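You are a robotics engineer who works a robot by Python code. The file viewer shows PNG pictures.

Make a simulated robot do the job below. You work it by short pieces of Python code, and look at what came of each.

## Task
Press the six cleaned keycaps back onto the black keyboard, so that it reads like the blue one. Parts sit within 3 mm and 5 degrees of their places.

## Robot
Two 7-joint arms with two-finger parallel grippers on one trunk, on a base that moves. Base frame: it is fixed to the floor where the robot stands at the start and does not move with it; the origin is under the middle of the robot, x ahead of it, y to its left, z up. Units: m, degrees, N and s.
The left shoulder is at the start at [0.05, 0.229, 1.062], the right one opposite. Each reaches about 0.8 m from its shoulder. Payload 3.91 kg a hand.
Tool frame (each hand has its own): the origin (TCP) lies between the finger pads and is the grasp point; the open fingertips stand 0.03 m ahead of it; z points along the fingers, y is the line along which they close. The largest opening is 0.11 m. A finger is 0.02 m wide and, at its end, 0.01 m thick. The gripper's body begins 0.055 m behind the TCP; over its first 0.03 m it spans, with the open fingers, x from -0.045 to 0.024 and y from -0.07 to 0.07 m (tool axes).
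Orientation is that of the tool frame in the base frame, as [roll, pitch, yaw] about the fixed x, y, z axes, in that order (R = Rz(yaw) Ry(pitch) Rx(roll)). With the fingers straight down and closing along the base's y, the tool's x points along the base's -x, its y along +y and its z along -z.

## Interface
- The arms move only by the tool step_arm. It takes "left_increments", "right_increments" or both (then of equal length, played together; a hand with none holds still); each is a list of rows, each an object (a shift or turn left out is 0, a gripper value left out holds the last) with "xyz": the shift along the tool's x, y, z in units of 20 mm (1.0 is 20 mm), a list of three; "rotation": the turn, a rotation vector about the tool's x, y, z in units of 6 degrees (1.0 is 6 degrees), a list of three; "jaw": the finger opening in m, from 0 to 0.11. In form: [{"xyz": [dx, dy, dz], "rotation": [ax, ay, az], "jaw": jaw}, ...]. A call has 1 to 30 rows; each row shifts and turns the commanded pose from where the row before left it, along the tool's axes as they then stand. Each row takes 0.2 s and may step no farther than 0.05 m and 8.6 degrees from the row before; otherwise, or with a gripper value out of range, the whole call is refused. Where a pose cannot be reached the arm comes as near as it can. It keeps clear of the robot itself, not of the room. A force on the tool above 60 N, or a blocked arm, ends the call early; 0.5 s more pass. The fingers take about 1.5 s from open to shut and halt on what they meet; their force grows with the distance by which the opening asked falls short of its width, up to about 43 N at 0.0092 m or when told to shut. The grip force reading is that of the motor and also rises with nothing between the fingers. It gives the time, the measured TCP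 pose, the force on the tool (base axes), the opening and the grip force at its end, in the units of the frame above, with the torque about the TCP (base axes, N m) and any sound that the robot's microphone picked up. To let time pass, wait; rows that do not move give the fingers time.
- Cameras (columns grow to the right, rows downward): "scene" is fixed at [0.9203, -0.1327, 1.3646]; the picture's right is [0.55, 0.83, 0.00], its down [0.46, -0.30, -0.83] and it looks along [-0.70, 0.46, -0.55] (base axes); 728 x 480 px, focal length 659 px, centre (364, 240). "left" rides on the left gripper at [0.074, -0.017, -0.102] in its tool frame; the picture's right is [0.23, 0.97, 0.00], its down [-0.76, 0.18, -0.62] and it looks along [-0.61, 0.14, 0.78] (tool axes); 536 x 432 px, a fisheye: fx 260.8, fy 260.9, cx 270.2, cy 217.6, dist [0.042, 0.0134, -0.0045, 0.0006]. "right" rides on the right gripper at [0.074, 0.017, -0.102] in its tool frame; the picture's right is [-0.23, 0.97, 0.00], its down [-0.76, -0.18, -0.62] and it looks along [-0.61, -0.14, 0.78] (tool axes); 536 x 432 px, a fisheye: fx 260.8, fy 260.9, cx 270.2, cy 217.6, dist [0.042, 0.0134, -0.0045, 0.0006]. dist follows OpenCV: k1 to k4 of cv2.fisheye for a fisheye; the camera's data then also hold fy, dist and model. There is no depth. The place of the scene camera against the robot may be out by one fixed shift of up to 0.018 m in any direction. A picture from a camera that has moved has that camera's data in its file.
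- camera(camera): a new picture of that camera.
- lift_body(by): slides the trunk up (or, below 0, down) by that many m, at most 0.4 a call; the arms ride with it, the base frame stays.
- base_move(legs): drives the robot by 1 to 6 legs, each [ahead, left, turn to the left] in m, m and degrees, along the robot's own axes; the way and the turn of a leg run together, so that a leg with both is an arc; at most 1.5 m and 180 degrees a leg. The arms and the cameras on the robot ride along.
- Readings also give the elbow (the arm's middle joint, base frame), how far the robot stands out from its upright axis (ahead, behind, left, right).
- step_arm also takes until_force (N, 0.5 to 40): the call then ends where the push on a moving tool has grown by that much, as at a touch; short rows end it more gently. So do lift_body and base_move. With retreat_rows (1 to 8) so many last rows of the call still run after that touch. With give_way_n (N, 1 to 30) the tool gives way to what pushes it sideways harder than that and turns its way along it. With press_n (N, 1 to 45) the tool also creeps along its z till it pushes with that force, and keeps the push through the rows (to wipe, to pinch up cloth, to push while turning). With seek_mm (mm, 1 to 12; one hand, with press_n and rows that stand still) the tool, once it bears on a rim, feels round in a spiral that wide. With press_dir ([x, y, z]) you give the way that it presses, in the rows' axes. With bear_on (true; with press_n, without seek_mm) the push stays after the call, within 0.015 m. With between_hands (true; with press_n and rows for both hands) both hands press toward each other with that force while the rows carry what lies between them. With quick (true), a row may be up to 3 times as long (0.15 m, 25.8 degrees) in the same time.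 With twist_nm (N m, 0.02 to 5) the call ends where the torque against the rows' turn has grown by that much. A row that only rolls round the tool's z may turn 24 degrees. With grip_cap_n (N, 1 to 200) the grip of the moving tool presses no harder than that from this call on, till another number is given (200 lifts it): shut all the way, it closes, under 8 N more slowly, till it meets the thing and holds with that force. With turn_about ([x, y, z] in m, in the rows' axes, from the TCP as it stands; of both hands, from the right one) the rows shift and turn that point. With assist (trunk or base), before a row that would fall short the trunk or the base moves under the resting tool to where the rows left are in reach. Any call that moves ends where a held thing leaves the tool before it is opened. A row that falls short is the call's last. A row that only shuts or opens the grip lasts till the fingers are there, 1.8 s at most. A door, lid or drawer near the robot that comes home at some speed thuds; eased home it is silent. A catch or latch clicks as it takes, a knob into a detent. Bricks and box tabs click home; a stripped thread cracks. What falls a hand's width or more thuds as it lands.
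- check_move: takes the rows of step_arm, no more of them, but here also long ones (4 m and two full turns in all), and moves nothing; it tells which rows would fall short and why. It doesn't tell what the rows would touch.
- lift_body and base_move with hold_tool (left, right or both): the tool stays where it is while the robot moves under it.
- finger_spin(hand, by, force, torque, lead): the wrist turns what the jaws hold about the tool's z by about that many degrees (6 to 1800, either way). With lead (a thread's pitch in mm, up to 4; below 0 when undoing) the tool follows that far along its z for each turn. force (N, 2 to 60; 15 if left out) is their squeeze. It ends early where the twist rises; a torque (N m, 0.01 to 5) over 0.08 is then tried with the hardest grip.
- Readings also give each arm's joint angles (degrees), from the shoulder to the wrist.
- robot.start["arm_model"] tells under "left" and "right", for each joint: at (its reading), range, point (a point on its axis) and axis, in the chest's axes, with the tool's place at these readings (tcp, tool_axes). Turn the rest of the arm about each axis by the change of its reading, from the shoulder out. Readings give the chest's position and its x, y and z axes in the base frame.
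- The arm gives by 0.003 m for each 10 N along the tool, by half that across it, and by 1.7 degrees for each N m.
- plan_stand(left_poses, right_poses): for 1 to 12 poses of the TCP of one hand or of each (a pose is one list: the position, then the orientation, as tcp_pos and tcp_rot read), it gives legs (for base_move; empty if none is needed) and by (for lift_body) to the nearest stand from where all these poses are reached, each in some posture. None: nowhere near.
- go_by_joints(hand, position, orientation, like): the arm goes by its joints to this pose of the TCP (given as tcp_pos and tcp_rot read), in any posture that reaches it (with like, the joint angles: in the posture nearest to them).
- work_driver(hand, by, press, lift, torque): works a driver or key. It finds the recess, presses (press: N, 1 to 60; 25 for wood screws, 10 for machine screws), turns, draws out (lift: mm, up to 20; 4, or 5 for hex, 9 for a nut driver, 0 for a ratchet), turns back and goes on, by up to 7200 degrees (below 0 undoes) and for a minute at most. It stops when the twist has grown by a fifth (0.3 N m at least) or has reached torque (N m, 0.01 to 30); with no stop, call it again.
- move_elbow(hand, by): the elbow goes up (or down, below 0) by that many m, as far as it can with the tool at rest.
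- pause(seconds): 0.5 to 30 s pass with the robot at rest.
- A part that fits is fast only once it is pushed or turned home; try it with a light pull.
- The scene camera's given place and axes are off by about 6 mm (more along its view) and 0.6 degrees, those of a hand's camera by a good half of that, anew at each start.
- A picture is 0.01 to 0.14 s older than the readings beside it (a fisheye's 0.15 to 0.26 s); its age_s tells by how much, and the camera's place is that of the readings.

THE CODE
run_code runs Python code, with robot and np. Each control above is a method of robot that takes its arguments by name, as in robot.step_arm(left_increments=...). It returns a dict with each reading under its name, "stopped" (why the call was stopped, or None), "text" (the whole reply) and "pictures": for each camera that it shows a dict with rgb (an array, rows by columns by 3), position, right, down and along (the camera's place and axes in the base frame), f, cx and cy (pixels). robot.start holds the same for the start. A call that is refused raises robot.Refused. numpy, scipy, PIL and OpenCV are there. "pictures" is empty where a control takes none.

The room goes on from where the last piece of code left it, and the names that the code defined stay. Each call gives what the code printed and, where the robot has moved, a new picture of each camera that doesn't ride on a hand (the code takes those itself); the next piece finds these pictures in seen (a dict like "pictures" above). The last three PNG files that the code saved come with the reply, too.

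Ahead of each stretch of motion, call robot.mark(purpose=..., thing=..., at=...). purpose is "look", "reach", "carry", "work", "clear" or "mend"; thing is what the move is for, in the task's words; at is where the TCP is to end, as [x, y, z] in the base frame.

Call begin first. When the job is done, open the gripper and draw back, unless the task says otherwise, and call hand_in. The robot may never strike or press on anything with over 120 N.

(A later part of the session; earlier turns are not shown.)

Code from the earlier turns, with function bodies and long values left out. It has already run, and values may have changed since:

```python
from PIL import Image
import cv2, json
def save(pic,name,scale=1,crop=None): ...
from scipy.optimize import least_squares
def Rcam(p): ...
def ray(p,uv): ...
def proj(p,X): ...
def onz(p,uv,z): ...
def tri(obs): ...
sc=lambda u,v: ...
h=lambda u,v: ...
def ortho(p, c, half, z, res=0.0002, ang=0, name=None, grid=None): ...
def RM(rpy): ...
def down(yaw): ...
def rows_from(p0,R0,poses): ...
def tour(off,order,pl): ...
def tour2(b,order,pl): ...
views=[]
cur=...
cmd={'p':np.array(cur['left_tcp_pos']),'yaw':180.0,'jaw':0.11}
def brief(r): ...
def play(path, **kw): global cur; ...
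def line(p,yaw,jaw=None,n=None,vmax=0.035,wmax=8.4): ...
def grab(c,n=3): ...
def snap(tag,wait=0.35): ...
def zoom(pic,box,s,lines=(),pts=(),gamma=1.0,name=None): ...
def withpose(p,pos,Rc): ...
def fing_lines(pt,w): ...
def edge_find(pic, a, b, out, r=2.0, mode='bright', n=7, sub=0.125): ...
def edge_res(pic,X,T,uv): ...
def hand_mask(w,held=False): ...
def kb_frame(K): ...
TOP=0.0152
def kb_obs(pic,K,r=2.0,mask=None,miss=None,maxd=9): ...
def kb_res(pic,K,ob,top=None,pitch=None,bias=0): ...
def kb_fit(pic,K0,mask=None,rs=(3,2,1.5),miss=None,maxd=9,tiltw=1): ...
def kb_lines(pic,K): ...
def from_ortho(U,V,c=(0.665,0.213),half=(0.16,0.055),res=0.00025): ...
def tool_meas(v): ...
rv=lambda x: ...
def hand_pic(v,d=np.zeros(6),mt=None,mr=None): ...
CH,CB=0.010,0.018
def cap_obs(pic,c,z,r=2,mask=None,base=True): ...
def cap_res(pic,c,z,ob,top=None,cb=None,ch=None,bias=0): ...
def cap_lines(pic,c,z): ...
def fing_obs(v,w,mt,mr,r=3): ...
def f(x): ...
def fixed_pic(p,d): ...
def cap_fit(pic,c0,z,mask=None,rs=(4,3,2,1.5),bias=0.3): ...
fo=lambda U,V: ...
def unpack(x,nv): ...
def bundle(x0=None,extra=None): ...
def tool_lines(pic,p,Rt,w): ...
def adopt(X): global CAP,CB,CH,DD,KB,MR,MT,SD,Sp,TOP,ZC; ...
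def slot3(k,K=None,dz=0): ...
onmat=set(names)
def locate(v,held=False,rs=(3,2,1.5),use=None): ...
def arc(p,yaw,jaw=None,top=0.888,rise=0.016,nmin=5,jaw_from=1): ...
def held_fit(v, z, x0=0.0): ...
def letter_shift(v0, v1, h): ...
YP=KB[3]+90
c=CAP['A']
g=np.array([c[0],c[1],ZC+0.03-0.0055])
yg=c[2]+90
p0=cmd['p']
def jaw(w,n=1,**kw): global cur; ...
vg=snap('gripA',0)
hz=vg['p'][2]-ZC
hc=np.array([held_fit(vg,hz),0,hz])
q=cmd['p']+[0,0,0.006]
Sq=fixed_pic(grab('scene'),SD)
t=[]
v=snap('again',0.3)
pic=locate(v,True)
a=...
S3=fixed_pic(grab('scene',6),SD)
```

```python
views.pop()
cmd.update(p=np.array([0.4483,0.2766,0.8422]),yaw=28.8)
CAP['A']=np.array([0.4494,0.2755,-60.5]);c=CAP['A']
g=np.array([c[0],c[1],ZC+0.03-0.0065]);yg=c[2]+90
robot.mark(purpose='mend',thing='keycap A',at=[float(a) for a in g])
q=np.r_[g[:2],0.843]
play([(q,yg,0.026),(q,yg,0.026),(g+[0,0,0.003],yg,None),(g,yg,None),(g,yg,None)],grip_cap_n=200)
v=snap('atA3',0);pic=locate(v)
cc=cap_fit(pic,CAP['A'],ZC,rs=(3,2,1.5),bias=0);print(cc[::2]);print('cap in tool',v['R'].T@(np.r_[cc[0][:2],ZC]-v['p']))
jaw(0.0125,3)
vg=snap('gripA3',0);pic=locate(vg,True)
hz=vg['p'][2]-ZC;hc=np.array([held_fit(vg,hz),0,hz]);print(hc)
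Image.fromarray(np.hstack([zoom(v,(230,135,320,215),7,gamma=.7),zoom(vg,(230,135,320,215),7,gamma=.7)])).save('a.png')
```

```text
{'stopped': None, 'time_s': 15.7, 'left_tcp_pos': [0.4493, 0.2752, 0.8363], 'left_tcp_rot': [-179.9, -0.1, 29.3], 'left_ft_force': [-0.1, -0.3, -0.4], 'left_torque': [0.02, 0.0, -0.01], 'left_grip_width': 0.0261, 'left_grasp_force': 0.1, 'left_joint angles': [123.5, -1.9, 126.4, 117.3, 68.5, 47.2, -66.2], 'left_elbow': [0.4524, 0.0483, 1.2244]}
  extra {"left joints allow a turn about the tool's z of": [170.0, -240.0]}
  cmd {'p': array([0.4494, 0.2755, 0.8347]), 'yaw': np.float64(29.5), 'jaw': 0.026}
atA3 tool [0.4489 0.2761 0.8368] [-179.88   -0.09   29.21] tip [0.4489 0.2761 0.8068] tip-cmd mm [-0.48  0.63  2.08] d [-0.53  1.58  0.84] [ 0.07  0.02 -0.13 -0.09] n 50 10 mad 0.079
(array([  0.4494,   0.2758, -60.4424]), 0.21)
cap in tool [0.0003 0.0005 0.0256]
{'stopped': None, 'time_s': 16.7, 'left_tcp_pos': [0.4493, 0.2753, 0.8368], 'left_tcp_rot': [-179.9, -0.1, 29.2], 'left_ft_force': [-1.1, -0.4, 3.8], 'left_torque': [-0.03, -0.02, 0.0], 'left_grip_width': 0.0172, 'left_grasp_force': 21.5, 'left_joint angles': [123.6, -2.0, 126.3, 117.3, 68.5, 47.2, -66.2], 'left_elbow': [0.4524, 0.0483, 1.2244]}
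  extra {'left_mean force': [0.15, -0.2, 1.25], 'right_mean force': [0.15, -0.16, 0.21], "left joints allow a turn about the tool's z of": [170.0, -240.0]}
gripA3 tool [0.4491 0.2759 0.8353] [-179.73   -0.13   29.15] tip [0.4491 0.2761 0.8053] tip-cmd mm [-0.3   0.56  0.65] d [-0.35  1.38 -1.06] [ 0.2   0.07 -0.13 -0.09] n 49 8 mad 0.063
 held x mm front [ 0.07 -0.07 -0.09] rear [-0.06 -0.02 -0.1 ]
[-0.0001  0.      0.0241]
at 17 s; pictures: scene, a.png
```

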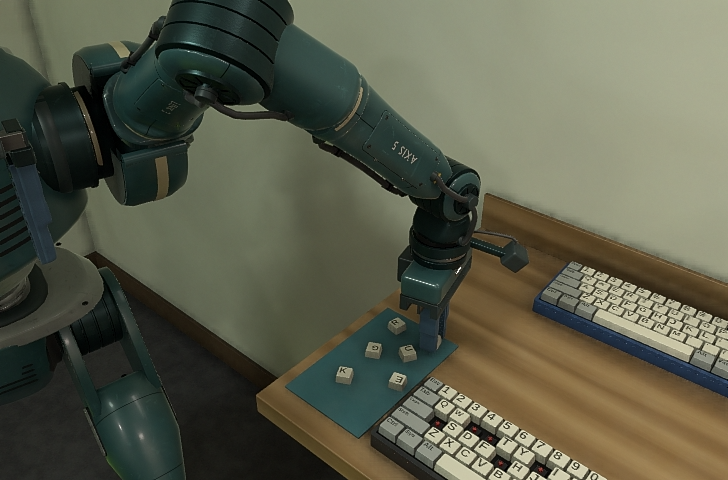

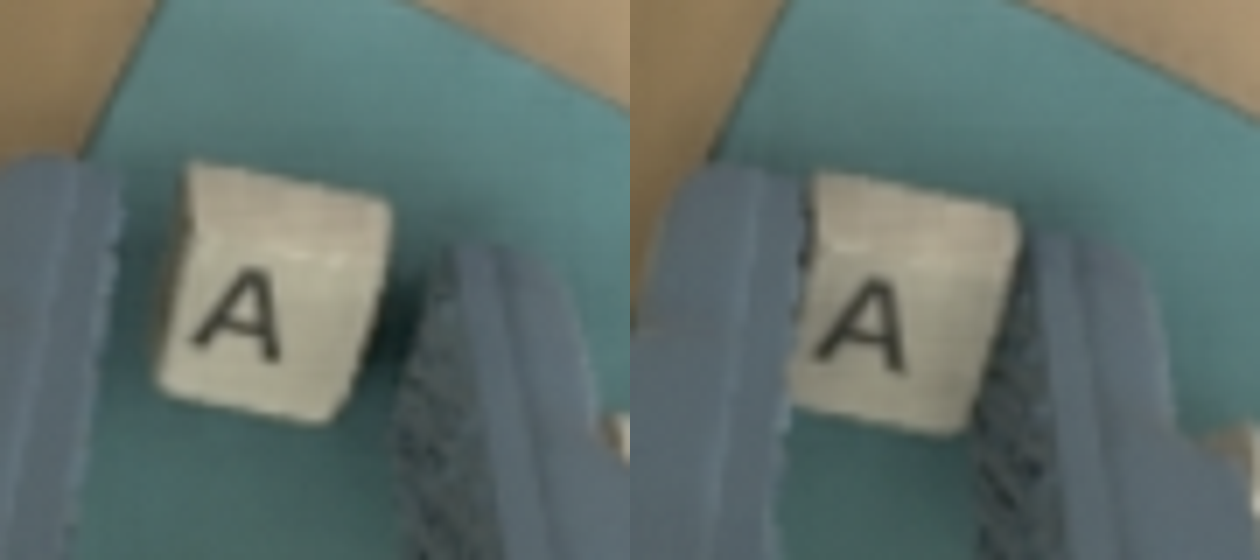

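```python
for i in range(2):
    cur=robot.pause(seconds=0.5);brief(cur)
    v=snap('wait',0);pic=locate(v,True);letter_shift(vg,v,hc)
```

```text
{'stopped': None, 'time_s': 17.2, 'left_tcp_pos': [0.4493, 0.2753, 0.8368], 'left_tcp_rot': [-179.9, -0.1, 29.3], 'left_ft_force': [-0.6, -1.1, 2.0], 'left_torque': [-0.01, 0.02, -0.01], 'left_grip_width': 0.0172, 'left_grasp_force': 21.0, 'left_joint angles': [123.6, -2.0, 126.3, 117.3, 68.5, 47.2, -66.2], 'left_elbow': [0.4524, 0.0483, 1.2244]}
  extra {'left_mean force': [-0.33, -0.2, 2.63], 'right_mean force': [0.03, 0.32, 0.12]}
wait tool [0.4491 0.2759 0.8353] [-179.72   -0.15   29.15] tip [0.4491 0.276  0.8053] tip-cmd mm [-0.3   0.55  0.63] d [-0.36  1.37 -1.07] [ 0.22  0.06 -0.17 -0.1 ] n 49 9 mad 0.072
 letter shift mm 0.0 0.0 0.98
{'stopped': None, 'time_s': 17.7, 'left_tcp_pos': [0.4493, 0.2753, 0.8368], 'left_tcp_rot': [-179.9, -0.1, 29.3], 'left_ft_force': [-0.3, 0.2, 2.5], 'left_torque': [0.02, 0.02, 0.02], 'left_grip_width': 0.0172, 'left_grasp_force': 20.4, 'left_joint angles': [123.6, -2.0, 126.3, 117.3, 68.5, 47.2, -66.2], 'left_elbow': [0.4524, 0.0483, 1.2244]}
  extra {'left_mean force': [0.0, 0.09, 2.82], 'right_mean force': [0.25, -0.12, 0.01]}
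wait tool [0.4491 0.2759 0.8353] [-179.73   -0.15   29.16] tip [0.4491 0.2761 0.8053] tip-cmd mm [-0.3   0.55  0.63] d [-0.36  1.37 -1.08] [ 0.21  0.06 -0.17 -0.1 ] n 49 9 mad 0.07
 letter shift mm 0.0 0.0 0.98
at 18 s; pictures: scene
```

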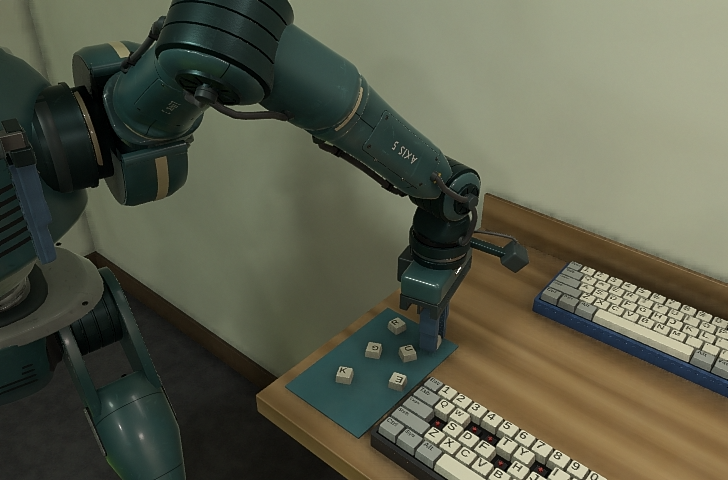

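```python
q=cmd['p']+[0,0,0.002]
play([(q,cmd['yaw'],None)]*4)
v=snap('liftA3',0);pic=locate(v,True);letter_shift(vg,v,hc)
Image.fromarray(np.hstack([zoom(vg,(230,135,320,215),7,gamma=.7),zoom(v,(230,135,320,215),7,gamma=.7)])).save('a.png')
```

```text
{'stopped': None, 'time_s': 18.6, 'left_tcp_pos': [0.4479, 0.275, 0.8407], 'left_tcp_rot': [-179.9, -0.2, 29.3], 'left_ft_force': [-0.3, 0.5, 5.4], 'left_torque': [0.0, 0.05, 0.02], 'left_grip_width': 0.0154, 'left_grasp_force': 13.5, 'left_joint angles': [123.9, -2.3, 125.9, 117.4, 68.0, 47.7, -65.9], 'left_elbow': [0.4526, 0.0465, 1.2269]}
  extra {'left_mean force': [-0.31, 0.31, 4.39], 'right_mean force': [0.38, -0.14, -0.16], "left joints allow a turn about the tool's z of": [170.0, -240.0]}
  cmd {'p': array([0.4494, 0.2755, 0.8367]), 'yaw': np.float64(29.5), 'jaw': 0.0125}
liftA3 tool [0.4492 0.2759 0.8389] [-179.71   -0.18   29.18] tip [0.4493 0.2761 0.8089] tip-cmd mm [-0.14  0.56  2.22] d [ 0.04  1.6  -1.59] [ 0.21  0.11 -0.19 -0.08] n 51 9 mad 0.066
 letter shift mm 1.9 -0.4 0.97
at 19 s; pictures: scene, a.png
```

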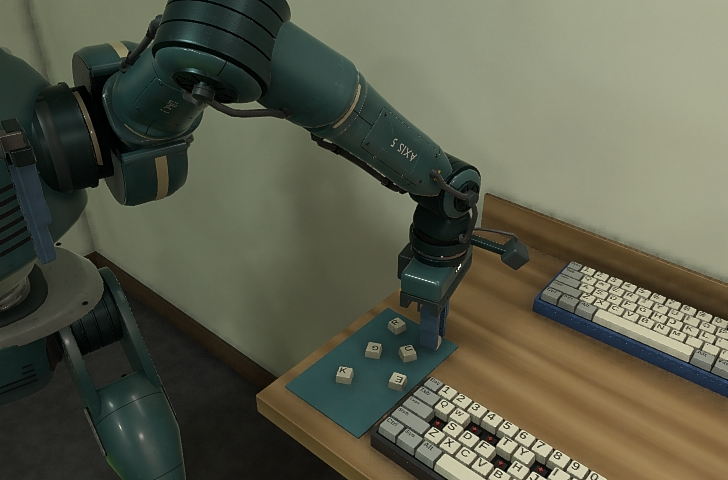

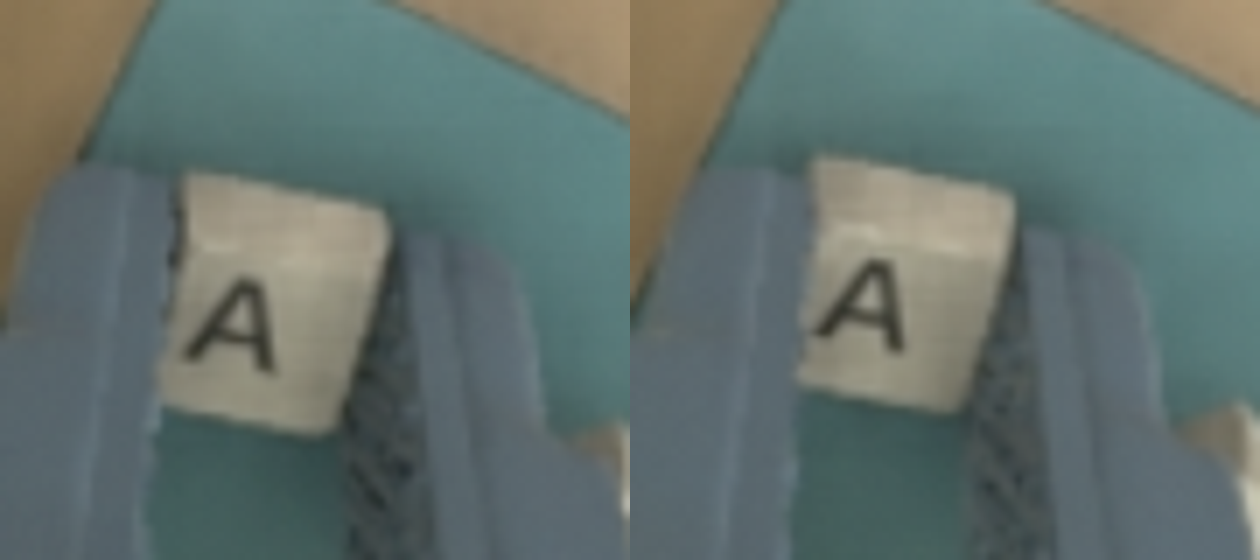

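```python
q=cmd['p'].copy();g=np.r_[q[:2],0.8319]
robot.mark(purpose='mend',thing='keycap A',at=[float(a) for a in g])
y=cmd['yaw']
play([(q,y,0.023),(g+[0,0,0.002],y,None),(g,y,None),(g,y,None),(g,y,None)])
v=snap('atA4',0);pic=locate(v)
jaw(0.014,3)
vg=snap('gripA4',0);pic=locate(vg,True)
hz=vg['p'][2]-ZC;hc=np.array([held_fit(vg,hz),0,hz]);print(hc)
Image.fromarray(np.hstack([zoom(v,(230,135,320,215),7,gamma=.7),zoom(vg,(230,135,320,215),7,gamma=.7)])).save('a.png')
```

```text
{'stopped': None, 'time_s': 20.9, 'left_tcp_pos': [0.4487, 0.2748, 0.8325], 'left_tcp_rot': [-179.9, -0.2, 29.3], 'left_ft_force': [0.1, -0.8, 2.0], 'left_torque': [-0.01, 0.04, -0.05], 'left_grip_width': 0.0228, 'left_grasp_force': 0.2, 'left_joint angles': [123.3, -1.7, 126.7, 117.3, 69.0, 46.8, -66.5], 'left_elbow': [0.4516, 0.0497, 1.2243]}
  extra {'left_mean force': [0.19, 0.35, 0.97], 'right_mean force': [0.21, -0.31, 0.25], "left joints allow a turn about the tool's z of": [160.0, -240.0]}
  cmd {'p': array([0.4494, 0.2755, 0.8319]), 'yaw': np.float64(29.5), 'jaw': 0.023}
atA4 tool [0.4494 0.2757 0.8319] [-179.77   -0.24   29.17] tip [0.4494 0.2759 0.8019] tip-cmd mm [0.02 0.37 0.01] d [ 0.17  1.6  -1.2 ] [ 0.17  0.07 -0.18 -0.1 ] n 47 11 mad 0.08
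{'stopped': None, 'time_s': 21.9, 'left_tcp_pos': [0.4488, 0.2747, 0.8325], 'left_tcp_rot': [-179.9, -0.2, 29.2], 'left_ft_force': [-0.4, -0.6, 2.7], 'left_torque': [-0.02, -0.01, -0.03], 'left_grip_width': 0.0179, 'left_grasp_force': 16.3, 'left_joint angles': [123.2, -1.7, 126.7, 117.3, 69.0, 46.8, -66.5], 'left_elbow': [0.4516, 0.0497, 1.2243]}
  extra {'left_mean force': [0.08, -0.65, 2.34], 'right_mean force': [-0.16, 0.1, -0.04], "left joints allow a turn about the tool's z of": [160.0, -240.0]}
gripA4 tool [0.4494 0.2756 0.8321] [-179.73   -0.22   29.18] tip [0.4495 0.2758 0.8021] tip-cmd mm [0.07 0.33 0.23] d [ 0.12  1.65 -0.96] [ 0.2   0.12 -0.12 -0.09] n 47 9 mad 0.071
 held x mm front [-0.32 -0.27 -0.26] rear [-0.36 -0.33 -0.21]
[-0.0003  0.      0.0209]
at 22 s; pictures: scene, a.png
```

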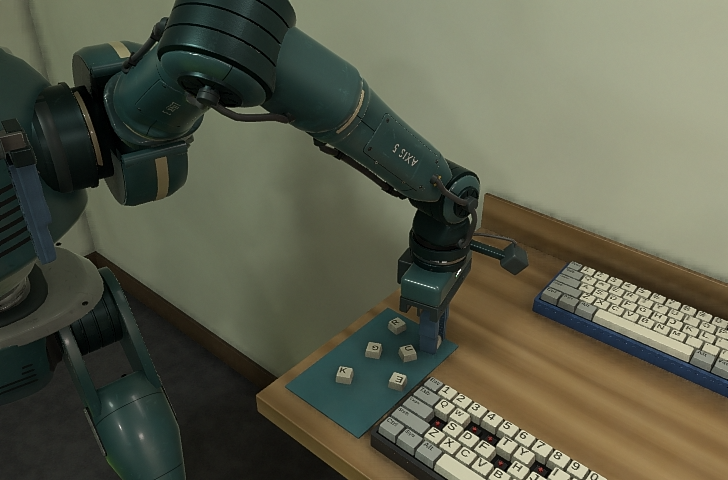

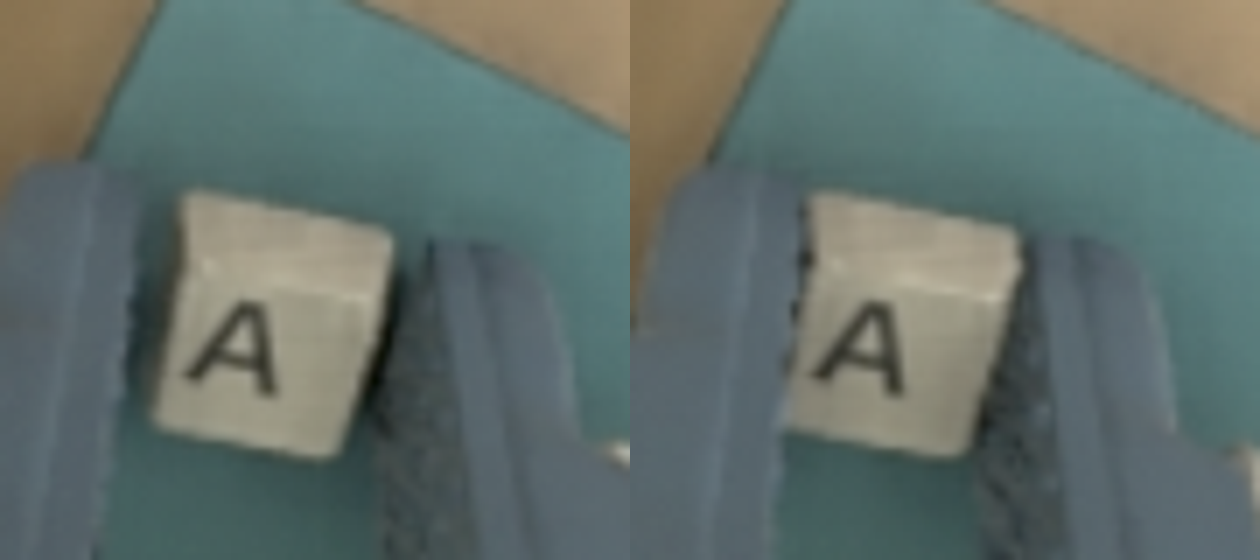

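```python
q=cmd['p']+[0,0,0.002]
play([(q,cmd['yaw'],None)]*4)
v=snap('liftA4',0);pic=locate(v,True);letter_shift(vg,v,hc)
Image.fromarray(np.hstack([zoom(vg,(230,135,320,215),7,gamma=.7),zoom(v,(230,135,320,215),7,gamma=.7)])).save('a.png')
```

```text
{'stopped': None, 'time_s': 22.8, 'left_tcp_pos': [0.4485, 0.275, 0.8339], 'left_tcp_rot': [-179.9, -0.2, 29.3], 'left_ft_force': [-0.1, 0.0, 0.0], 'left_torque': [0.02, 0.0, 0.02], 'left_grip_width': 0.0179, 'left_grasp_force': 16.4, 'left_joint angles': [123.4, -1.9, 126.6, 117.3, 68.8, 46.9, -66.4], 'left_elbow': [0.4544, 0.0492, 1.2232]}
  extra {'left_mean force': [0.1, -0.01, 0.02], 'right_mean force': [0.49, 0.07, -0.17], "left joints allow a turn about the tool's z of": [160.0, -240.0]}
  cmd {'p': array([0.4494, 0.2755, 0.8339]), 'yaw': np.float64(29.5), 'jaw': 0.014}
liftA4 tool [0.4493 0.2756 0.8331] [-179.71   -0.19   29.2 ] tip [0.4493 0.2758 0.8031] tip-cmd mm [-0.12  0.3  -0.79] d [ 0.33  1.13 -1.  ] [ 0.2   0.08 -0.14 -0.09] n 48 8 mad 0.08
 letter shift mm 0.0 0.0 0.98
at 23 s; pictures: scene, a.png
```

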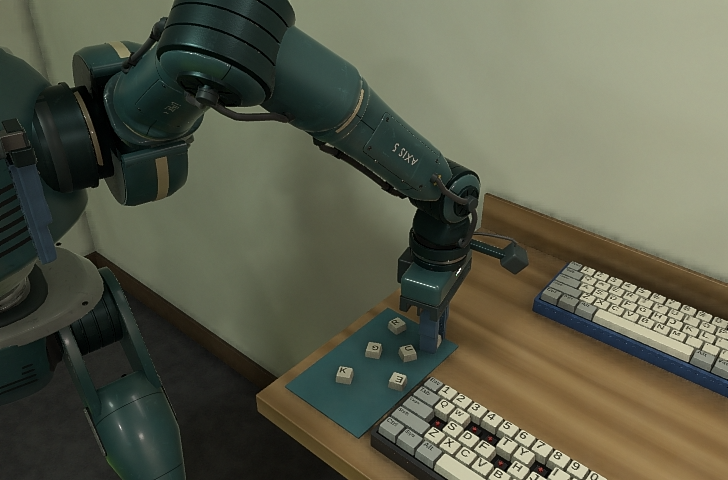

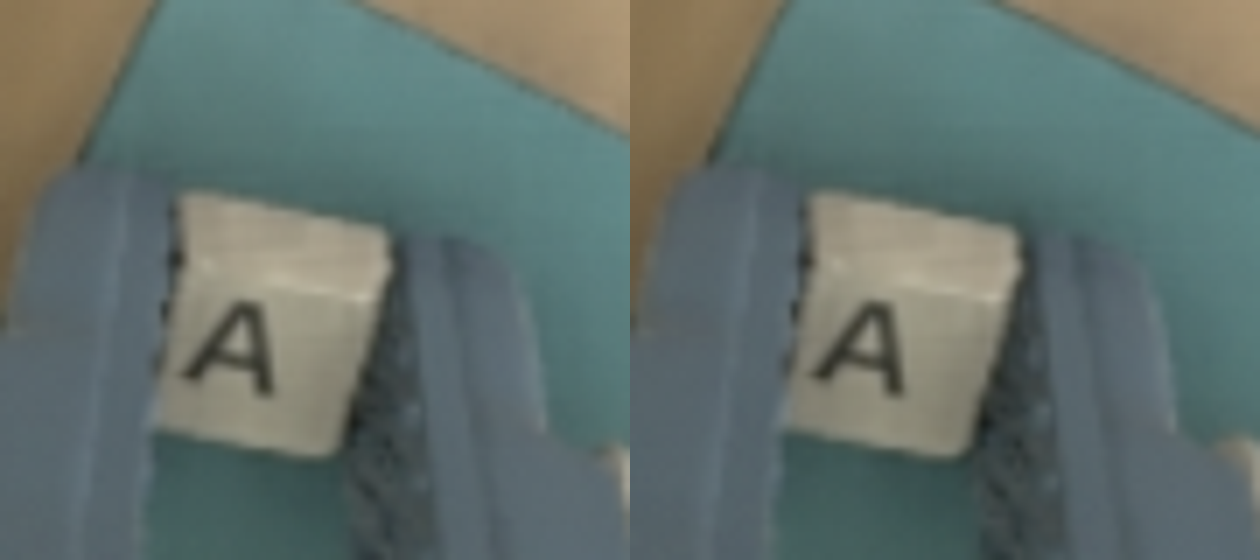

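```python
def report(k,v,vg,hc,show=True):
    pic=locate(v,True);x=held_fit(v,hc[2],hc[0]);letter_shift(vg,v,hc)
    cw=v['p']+v['R']@np.array([x,HY,hc[2]]);cb=v['p']+v['R']@np.array([x,HY,hc[2]+CH])
    e=cb-slot3(k);print(' cap base - slot mm',(e*1e3).round(2),'yaw',round(v['yaw']-YP,2))
    zoom(pic,(200,110,350,240),8,cap_lines(pic,[*cw[:2],v['yaw']],cw[2])+kb_lines(pic,KB),gamma=.7,name='a.png')
    return e,cw
HY=0.0
tgt=slot3('A',dz=CH+0.005)-down(YP)@hc
robot.mark(purpose='carry',thing='keycap A',at=[float(tgt[0]),float(tgt[1]),0.861])
path=arc(tgt,YP,top=0.882)
play(path+[path[-1]]*2)
v=snap('hovA',0)
if not cur['stopped']:
    e,cw=report('A',v,vg,hc)
    Sq=fixed_pic(grab('scene'),SD);zoom(Sq,(395,370,485,450),10,cap_lines(Sq,[*cw[:2],v['yaw']],cw[2])+tool_lines(Sq,v['p'],v['R'],0.018),gamma=.6,name='b.png');
```

```text
{'stopped': None, 'time_s': 25.5, 'left_tcp_pos': [0.5663, 0.1874, 0.8676], 'left_tcp_rot': [179.9, 0.1, 105.7], 'left_ft_force': [0.1, 0.3, 0.2], 'left_torque': [-0.01, 0.0, 0.03], 'left_grip_width': 0.0179, 'left_grasp_force': 16.9, 'left_joint angles': [121.6, -19.0, 130.2, 104.3, 64.0, 58.1, 38.8], 'left_elbow': [0.4462, -0.0427, 1.2079]}
  extra {'left_mean force': [0.13, 0.15, -0.68], 'right_mean force': [-0.22, -0.05, 0.31], "left joints allow a turn about the tool's z of": [220.0, 0.0]}
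  cmd {'p': array([0.5667, 0.1885, 0.8654]), 'yaw': np.float64(105.59586595929044), 'jaw': 0.014}
hovA tool [0.5662 0.1886 0.8653] [-179.99    0.2   105.08] tip [0.5662 0.1885 0.8353] tip-cmd mm [-0.47  0.03 -0.08] d [-0.26  1.63 -0.93] [-0.13  0.1  -0.61 -0.07] n 183 40 mad 0.073
 held x mm front [-0.16 -0.06 -0.02] rear [-0.37 -0.17 -0.55]
 letter shift mm 0.1 0.0 0.98
 cap base - slot mm [-0.51  0.16  4.92] yaw -0.51
at 26 s; pictures: scene, a.png, b.png
```

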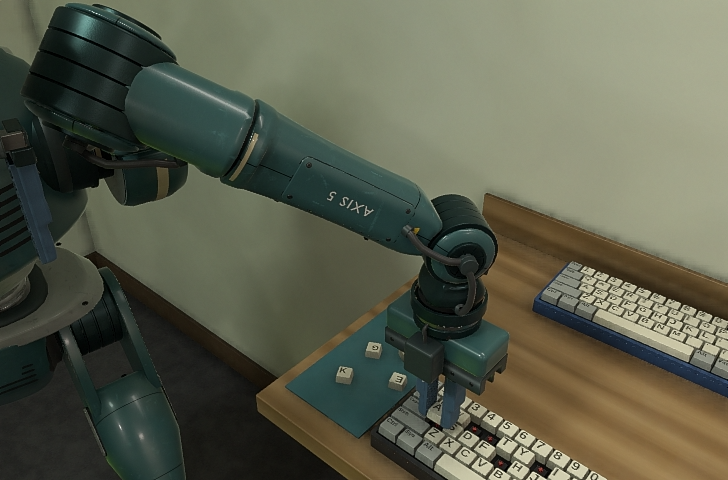

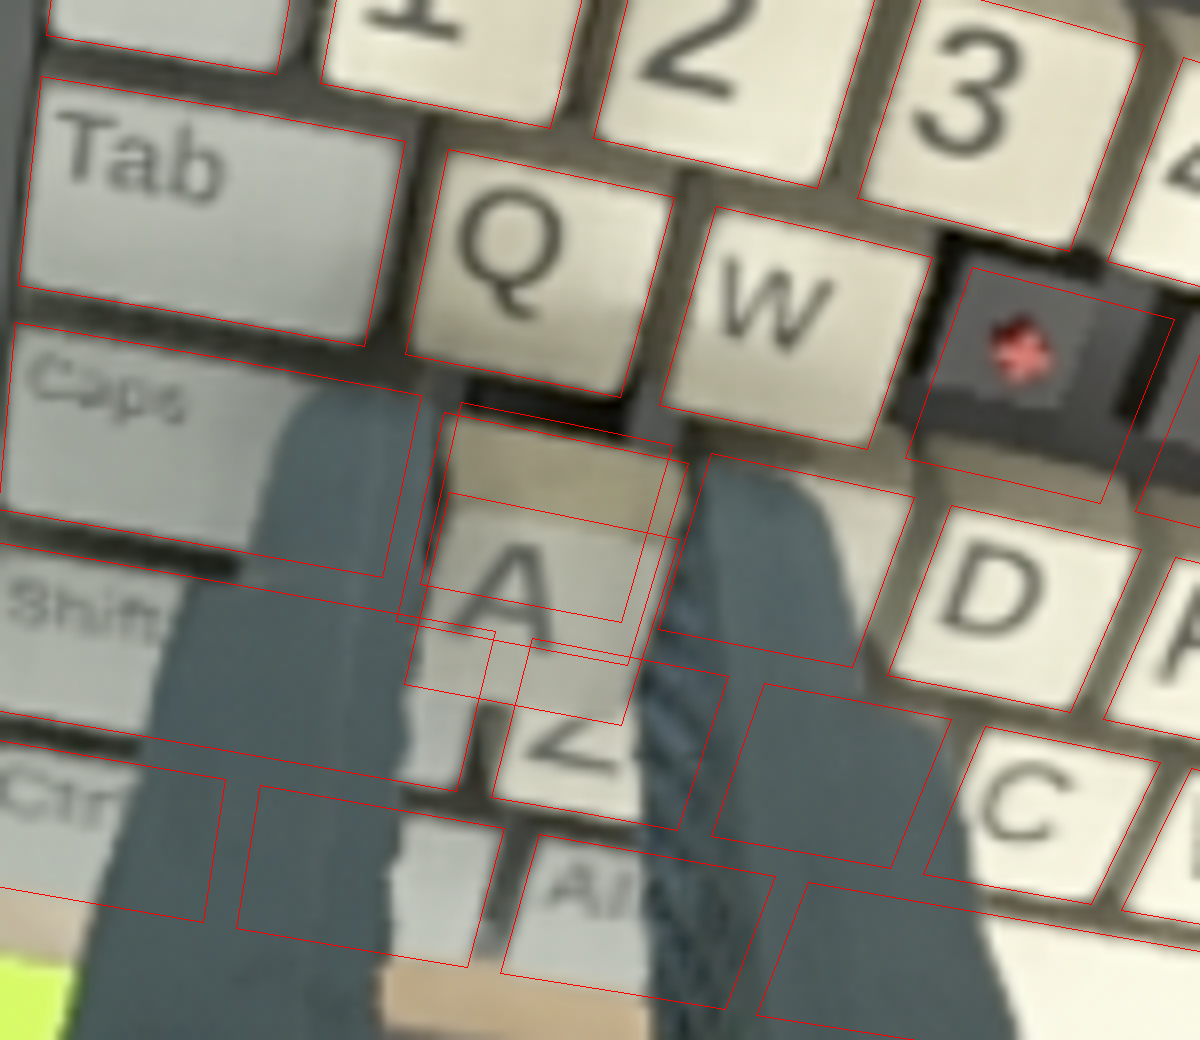

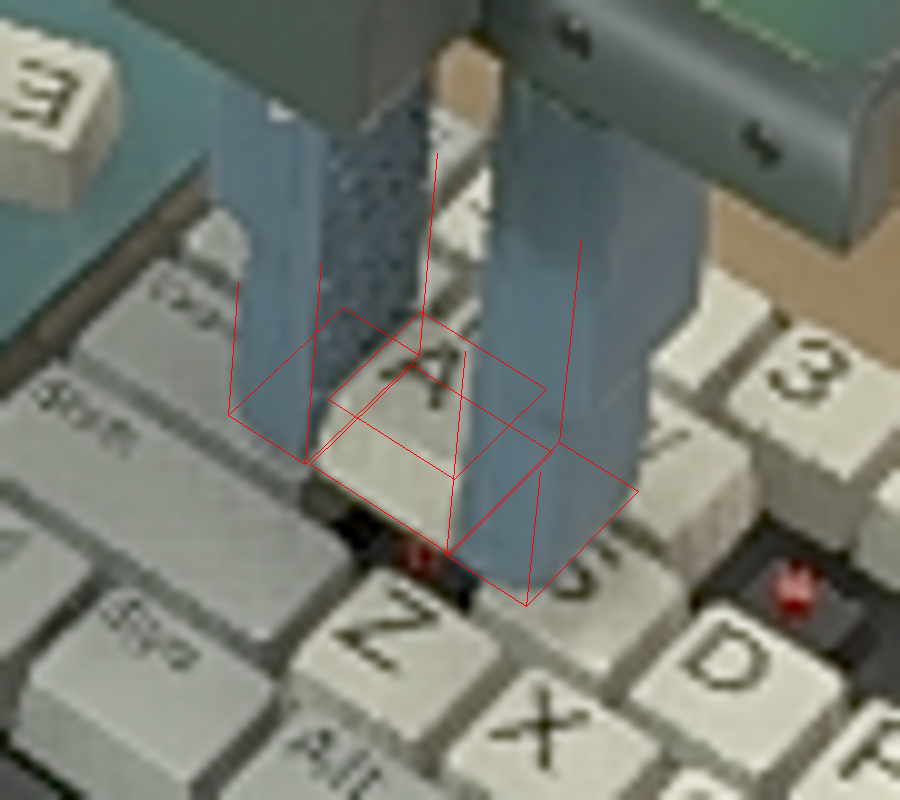

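```python
q=cmd['p']+[-e[0],-e[1],KB[2]+0.0007-v['tip'][2]];y=cmd['yaw']-(v['yaw']-YP)
play([(q,y,None)]*3)
v=snap('lowA',0);e,cw=report('A',v,vg,hc)
```

```text
{'stopped': None, 'time_s': 26.2, 'left_tcp_pos': [0.5671, 0.188, 0.861], 'left_tcp_rot': [179.7, 0.1, 106.1], 'left_ft_force': [-0.6, 0.2, 0.1], 'left_torque': [0.01, 0.0, 0.01], 'left_grip_width': 0.0179, 'left_grasp_force': 16.8, 'left_joint angles': [121.0, -18.9, 130.4, 104.3, 64.5, 57.6, 38.9], 'left_elbow': [0.448, -0.0429, 1.2032]}
  extra {'left_mean force': [-0.28, -0.23, -0.17], 'right_mean force': [-0.1, -0.04, -0.19], "left joints allow a turn about the tool's z of": [220.0, 0.0]}
  cmd {'p': array([0.5672, 0.1883, 0.8605]), 'yaw': np.float64(106.10749839370082), 'jaw': 0.014}
lowA tool [0.5665 0.1888 0.8606] [-179.96    0.16  105.88] tip [0.5665 0.1887 0.8306] tip-cmd mm [-0.67  0.4   0.06] d [-0.76  1.7  -0.25] [-0.17  0.26 -0.24 -0.07] n 181 39 mad 0.073
 held x mm front [-0.16 -0.09 -0.02] rear [-0.38 -0.23 -0.57]
 letter shift mm 0.1 0.0 0.97
 cap base - slot mm [-0.18  0.34  0.21] yaw 0.29
at 26 s; pictures: scene, a.png
```

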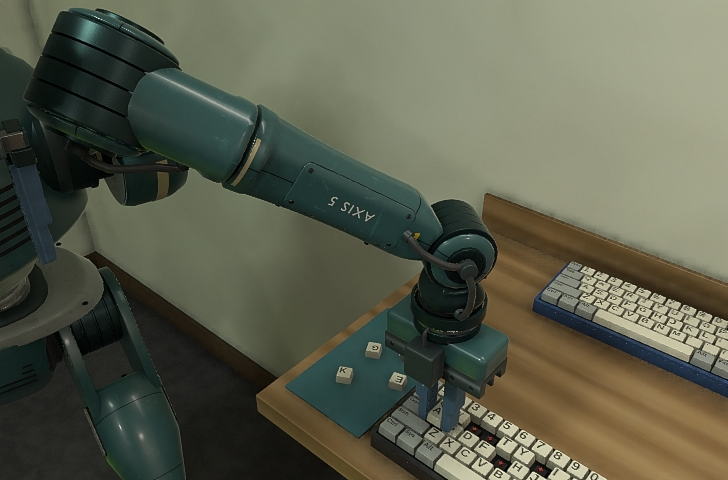

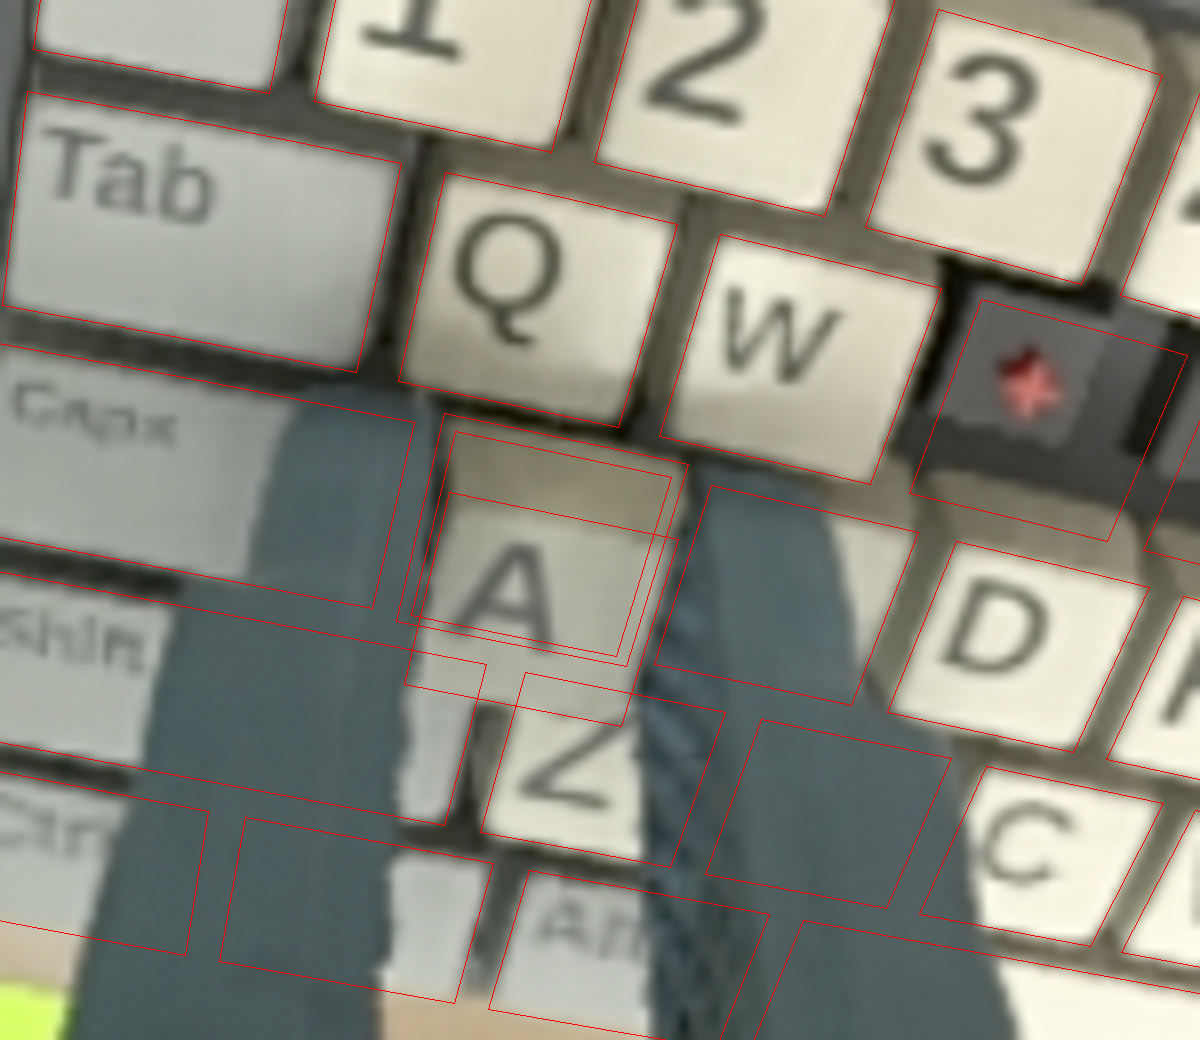

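```python
jaw(0.022,2);print(cur['text'][-300:])
v=snap('relA',0);pic=locate(v,True)
s=slot3('A')
zoom(pic,(220,125,330,215),10,cap_lines(pic,[*s[:2],KB[3]],s[2]+0.0037)[:1],gamma=.7,name='a.png')
Sq=fixed_pic(grab('scene'),SD);zoom(Sq,(405,385,475,450),12,cap_lines(Sq,[*s[:2],KB[3]],s[2]+0.0037)[:1],gamma=.6,name='b.png');
```

```text
{'stopped': None, 'time_s': 27.2, 'left_tcp_pos': [0.5672, 0.188, 0.861], 'left_tcp_rot': [179.7, 0.1, 106.1], 'left_ft_force': [0.0, -0.2, 1.6], 'left_torque': [-0.02, 0.0, 0.01], 'left_grip_width': 0.0225, 'left_grasp_force': 0.0, 'left_joint angles': [121.0, -18.9, 130.4, 104.3, 64.6, 57.6, 38.9], 'left_elbow': [0.448, -0.0429, 1.2032]}
  extra {'left_mean force': [-0.07, -0.08, 0.1], 'right_mean force': [-0.03, 0.1, 0.06], "left joints allow a turn about the tool's z of": [220.0, 0.0]}
t joints allow a turn about the tool's z of: [220.0, 0.0]
trunk travel left (down, up): [-0.282, 0.221]
robot x, y, heading: [0.1392, -0.1867, -0.2]
stands out: [0.49, 0.295, 0.466, 0.32]
chest position: [0.1369, -0.1851, 1.0635]
chest axes: [[1.0, -0.0016, 0.0], [0.0016, 1.0, 0.0], [0.0, 0.0, 1.0]]
relA tool [0.5665 0.1887 0.8606] [-180.      0.18  105.9 ] tip [0.5665 0.1886 0.8306] tip-cmd mm [-0.68  0.32  0.11] d [-0.89  1.63 -0.21] [-0.19  0.22 -0.23 -0.07] n 179 39 mad 0.072
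at 27 s; pictures: scene, a.png, b.png
```

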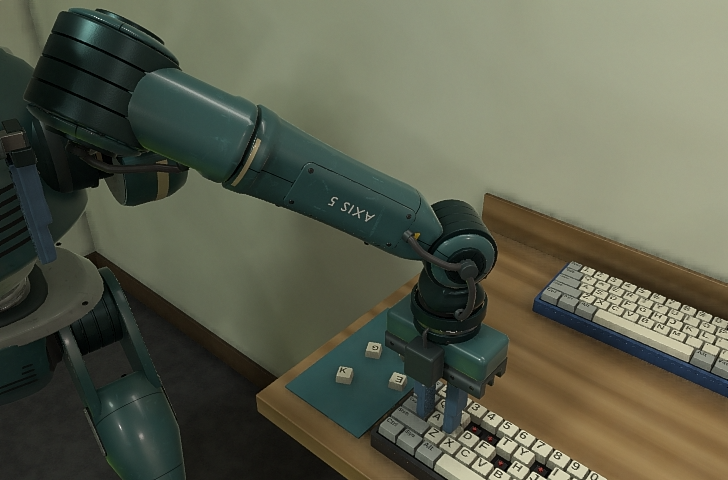

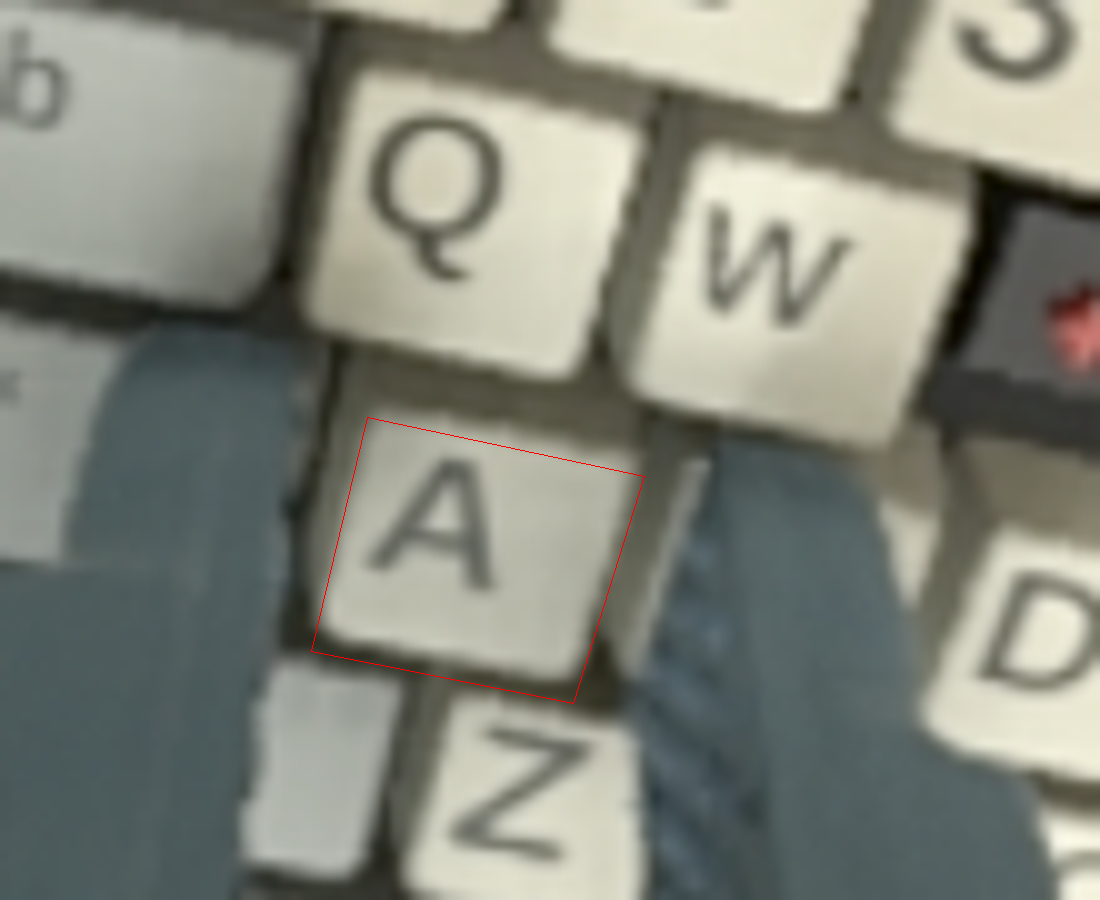

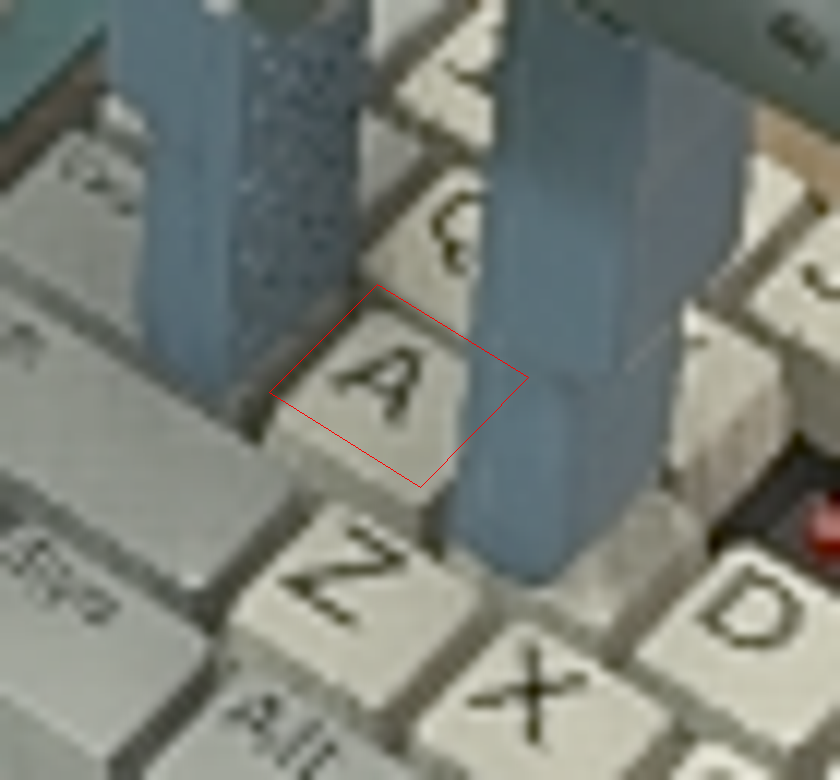

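```python
def seat_fit(k,pm,z0=0.001):
    s=slot3(k);x=np.array([s[0],s[1],KB[3],s[2]+z0])
    for r in(2.5,2,1.5):
        obs=[cap_obs(p,x[:3],x[3],r,m,base=False) for p,m in pm]
        f=lambda y:np.r_[np.concatenate([cap_res(p,y[:3],y[3],o) for (p,m),o in zip(pm,obs) if len(o)]),(y[:2]-s[:2])/0.01,(y[2]-KB[3])/30]
        x=least_squares(f,x,loss='cauchy',f_scale=.4,x_scale=[1e-3,1e-3,1,1e-3]).x
    print(' seat',k,'dx,dy,dz mm',((x[[0,1,3]]-s)*1e3).round(2),'yaw',round(x[2]-KB[3],1),[len(o) for o in obs]);return x
def scene_mask(Sq,v):
    m=np.zeros((480,728),np.uint8);w=v['state']['left_grip_width']
    for sg in(-1,1):
        X=np.array([[x,sg*(w/2+y),z] for x in(-0.011,0.011) for y in(0,0.014) for z in(-0.06,0.031)])@v['R'].T+v['p']
        cv2.fillConvexPoly(m,cv2.convexHull(proj(Sq,X).round().astype(np.int32)),1)
    return m
import inspect
def cap_obs(pic,c,z,r=2,mask=None,base=True):
    Rk=RM([0,0,c[2]]);o=np.array([c[0],c[1],z]);out=[];H,W=pic['rgb'].shape[:2]
    for nx,ny in[(1,0),(-1,0),(0,1),(0,-1)]:
        nv=np.array([nx,ny,0.]);tv=np.array([-ny,nx,0.])
        vd=Rk.T@(pic['position']-o);vis=(vd@nv-TOP/2)/vd[2]*CH+(CB-TOP)/2
        pxs=np.linalg.norm(proj(pic,o+Rk@nv*1e-3)-proj(pic,o))*1e3
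        for lv in(0,1):
            if lv==1 and (vis*pxs<2.5 or not base): continue
            if lv==0 and 0.3<vis*pxs<2.5 and base: continue
            m=nv*(CB if lv else TOP)/2-np.array([0,0,CH*lv])
            for t0,t1 in[(-0.006,0),(0,0.006)]:
                a=o+Rk@(m+tv*t0);b=o+Rk@(m+tv*t1)
                if mask is not None:
                    q=proj(pic,[a,b]).round().astype(int)
                    if (q<0).any() or (q[:,0]>=W).any() or (q[:,1]>=H).any() or mask[q[:,1],q[:,0]].any(): continue
                e=edge_find(pic,a,b,Rk@nv,r,n=6)
                if e is None or e[1]<4: continue
                out.append(np.r_[lv,(t0+t1)/2,0,nv,tv,e[0],e[1]])
    return np.array(out).reshape(-1,12)
seat_fit('A',[(pic,None),(Sq,scene_mask(Sq,v))],0.002)
off=v['tip']+[0,0,.03]-cmd['p'];flush=slot3('A')+[0,0,.03]-off;y=cmd['yaw']
robot.mark(purpose='work',thing='keycap A',at=[float(a) for a in flush])
Z=lambda d:flush+[0,0,d]
play([(Z(.006),y,None),(Z(.006),y,0.002),(Z(.006),y,0.002),(Z(.003),y,None),(Z(.0005),y,None),(Z(-.002),y,None),(Z(-.002),y,None),(Z(-.002),y,None)])
print(cur['text'][-200:])
v=snap('pressA',0);pic=locate(v,True)
Sq=fixed_pic(grab('scene'),SD);zoom(Sq,(405,385,475,450),12,kb_lines(Sq,KB),gamma=.6,name='b.png');zoom(pic,(220,125,330,215),10,kb_lines(pic,KB),gamma=.7,name='a.png');
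```

```text
seat A dx,dy,dz mm [ 0.18 -0.28  1.08] yaw -0.1 [8, 5]
{'stopped': None, 'time_s': 29.1, 'left_tcp_pos': [0.5675, 0.1862, 0.8611], 'left_tcp_rot': [179.7, 0.1, 106.1], 'left_ft_force': [-1.5, -0.5, 8.8], 'left_torque': [-0.01, 0.08, -0.01], 'left_grip_width': 0.0, 'left_grasp_force': 28.8, 'left_joint angles': [120.8, -18.9, 130.2, 103.9, 64.6, 57.8, 39.1], 'left_elbow': [0.4512, -0.0416, 1.2037]}
  extra {'left_mean force': [-1.32, -1.52, 7.85], 'right_mean force': [0.41, -0.04, -0.05], "left joints allow a turn about the tool's z of": [220.0, 0.0]}
  cmd {'p': array([0.5674, 0.1878, 0.8576]), 'yaw': np.float64(106.10749839370082), 'jaw': 0.002}
heading: [0.1392, -0.1867, -0.2]
stands out: [0.491, 0.295, 0.466, 0.321]
chest position: [0.1358, -0.1854, 1.0629]
chest axes: [[1.0, -0.0016, 0.0007], [0.0016, 1.0, 0.0006], [-0.0007, -0.0006, 1.0]]
pressA tool [0.5675 0.1883 0.8614] [179.91   0.15 105.84] tip [0.5676 0.1883 0.8314] tip-cmd mm [0.12 0.42 3.78] d [-0.76  2.95 -0.07] [-0.08  0.21 -0.26 -0.08] n 187 38 mad 0.071
at 29 s; pictures: scene, b.png, a.png
```

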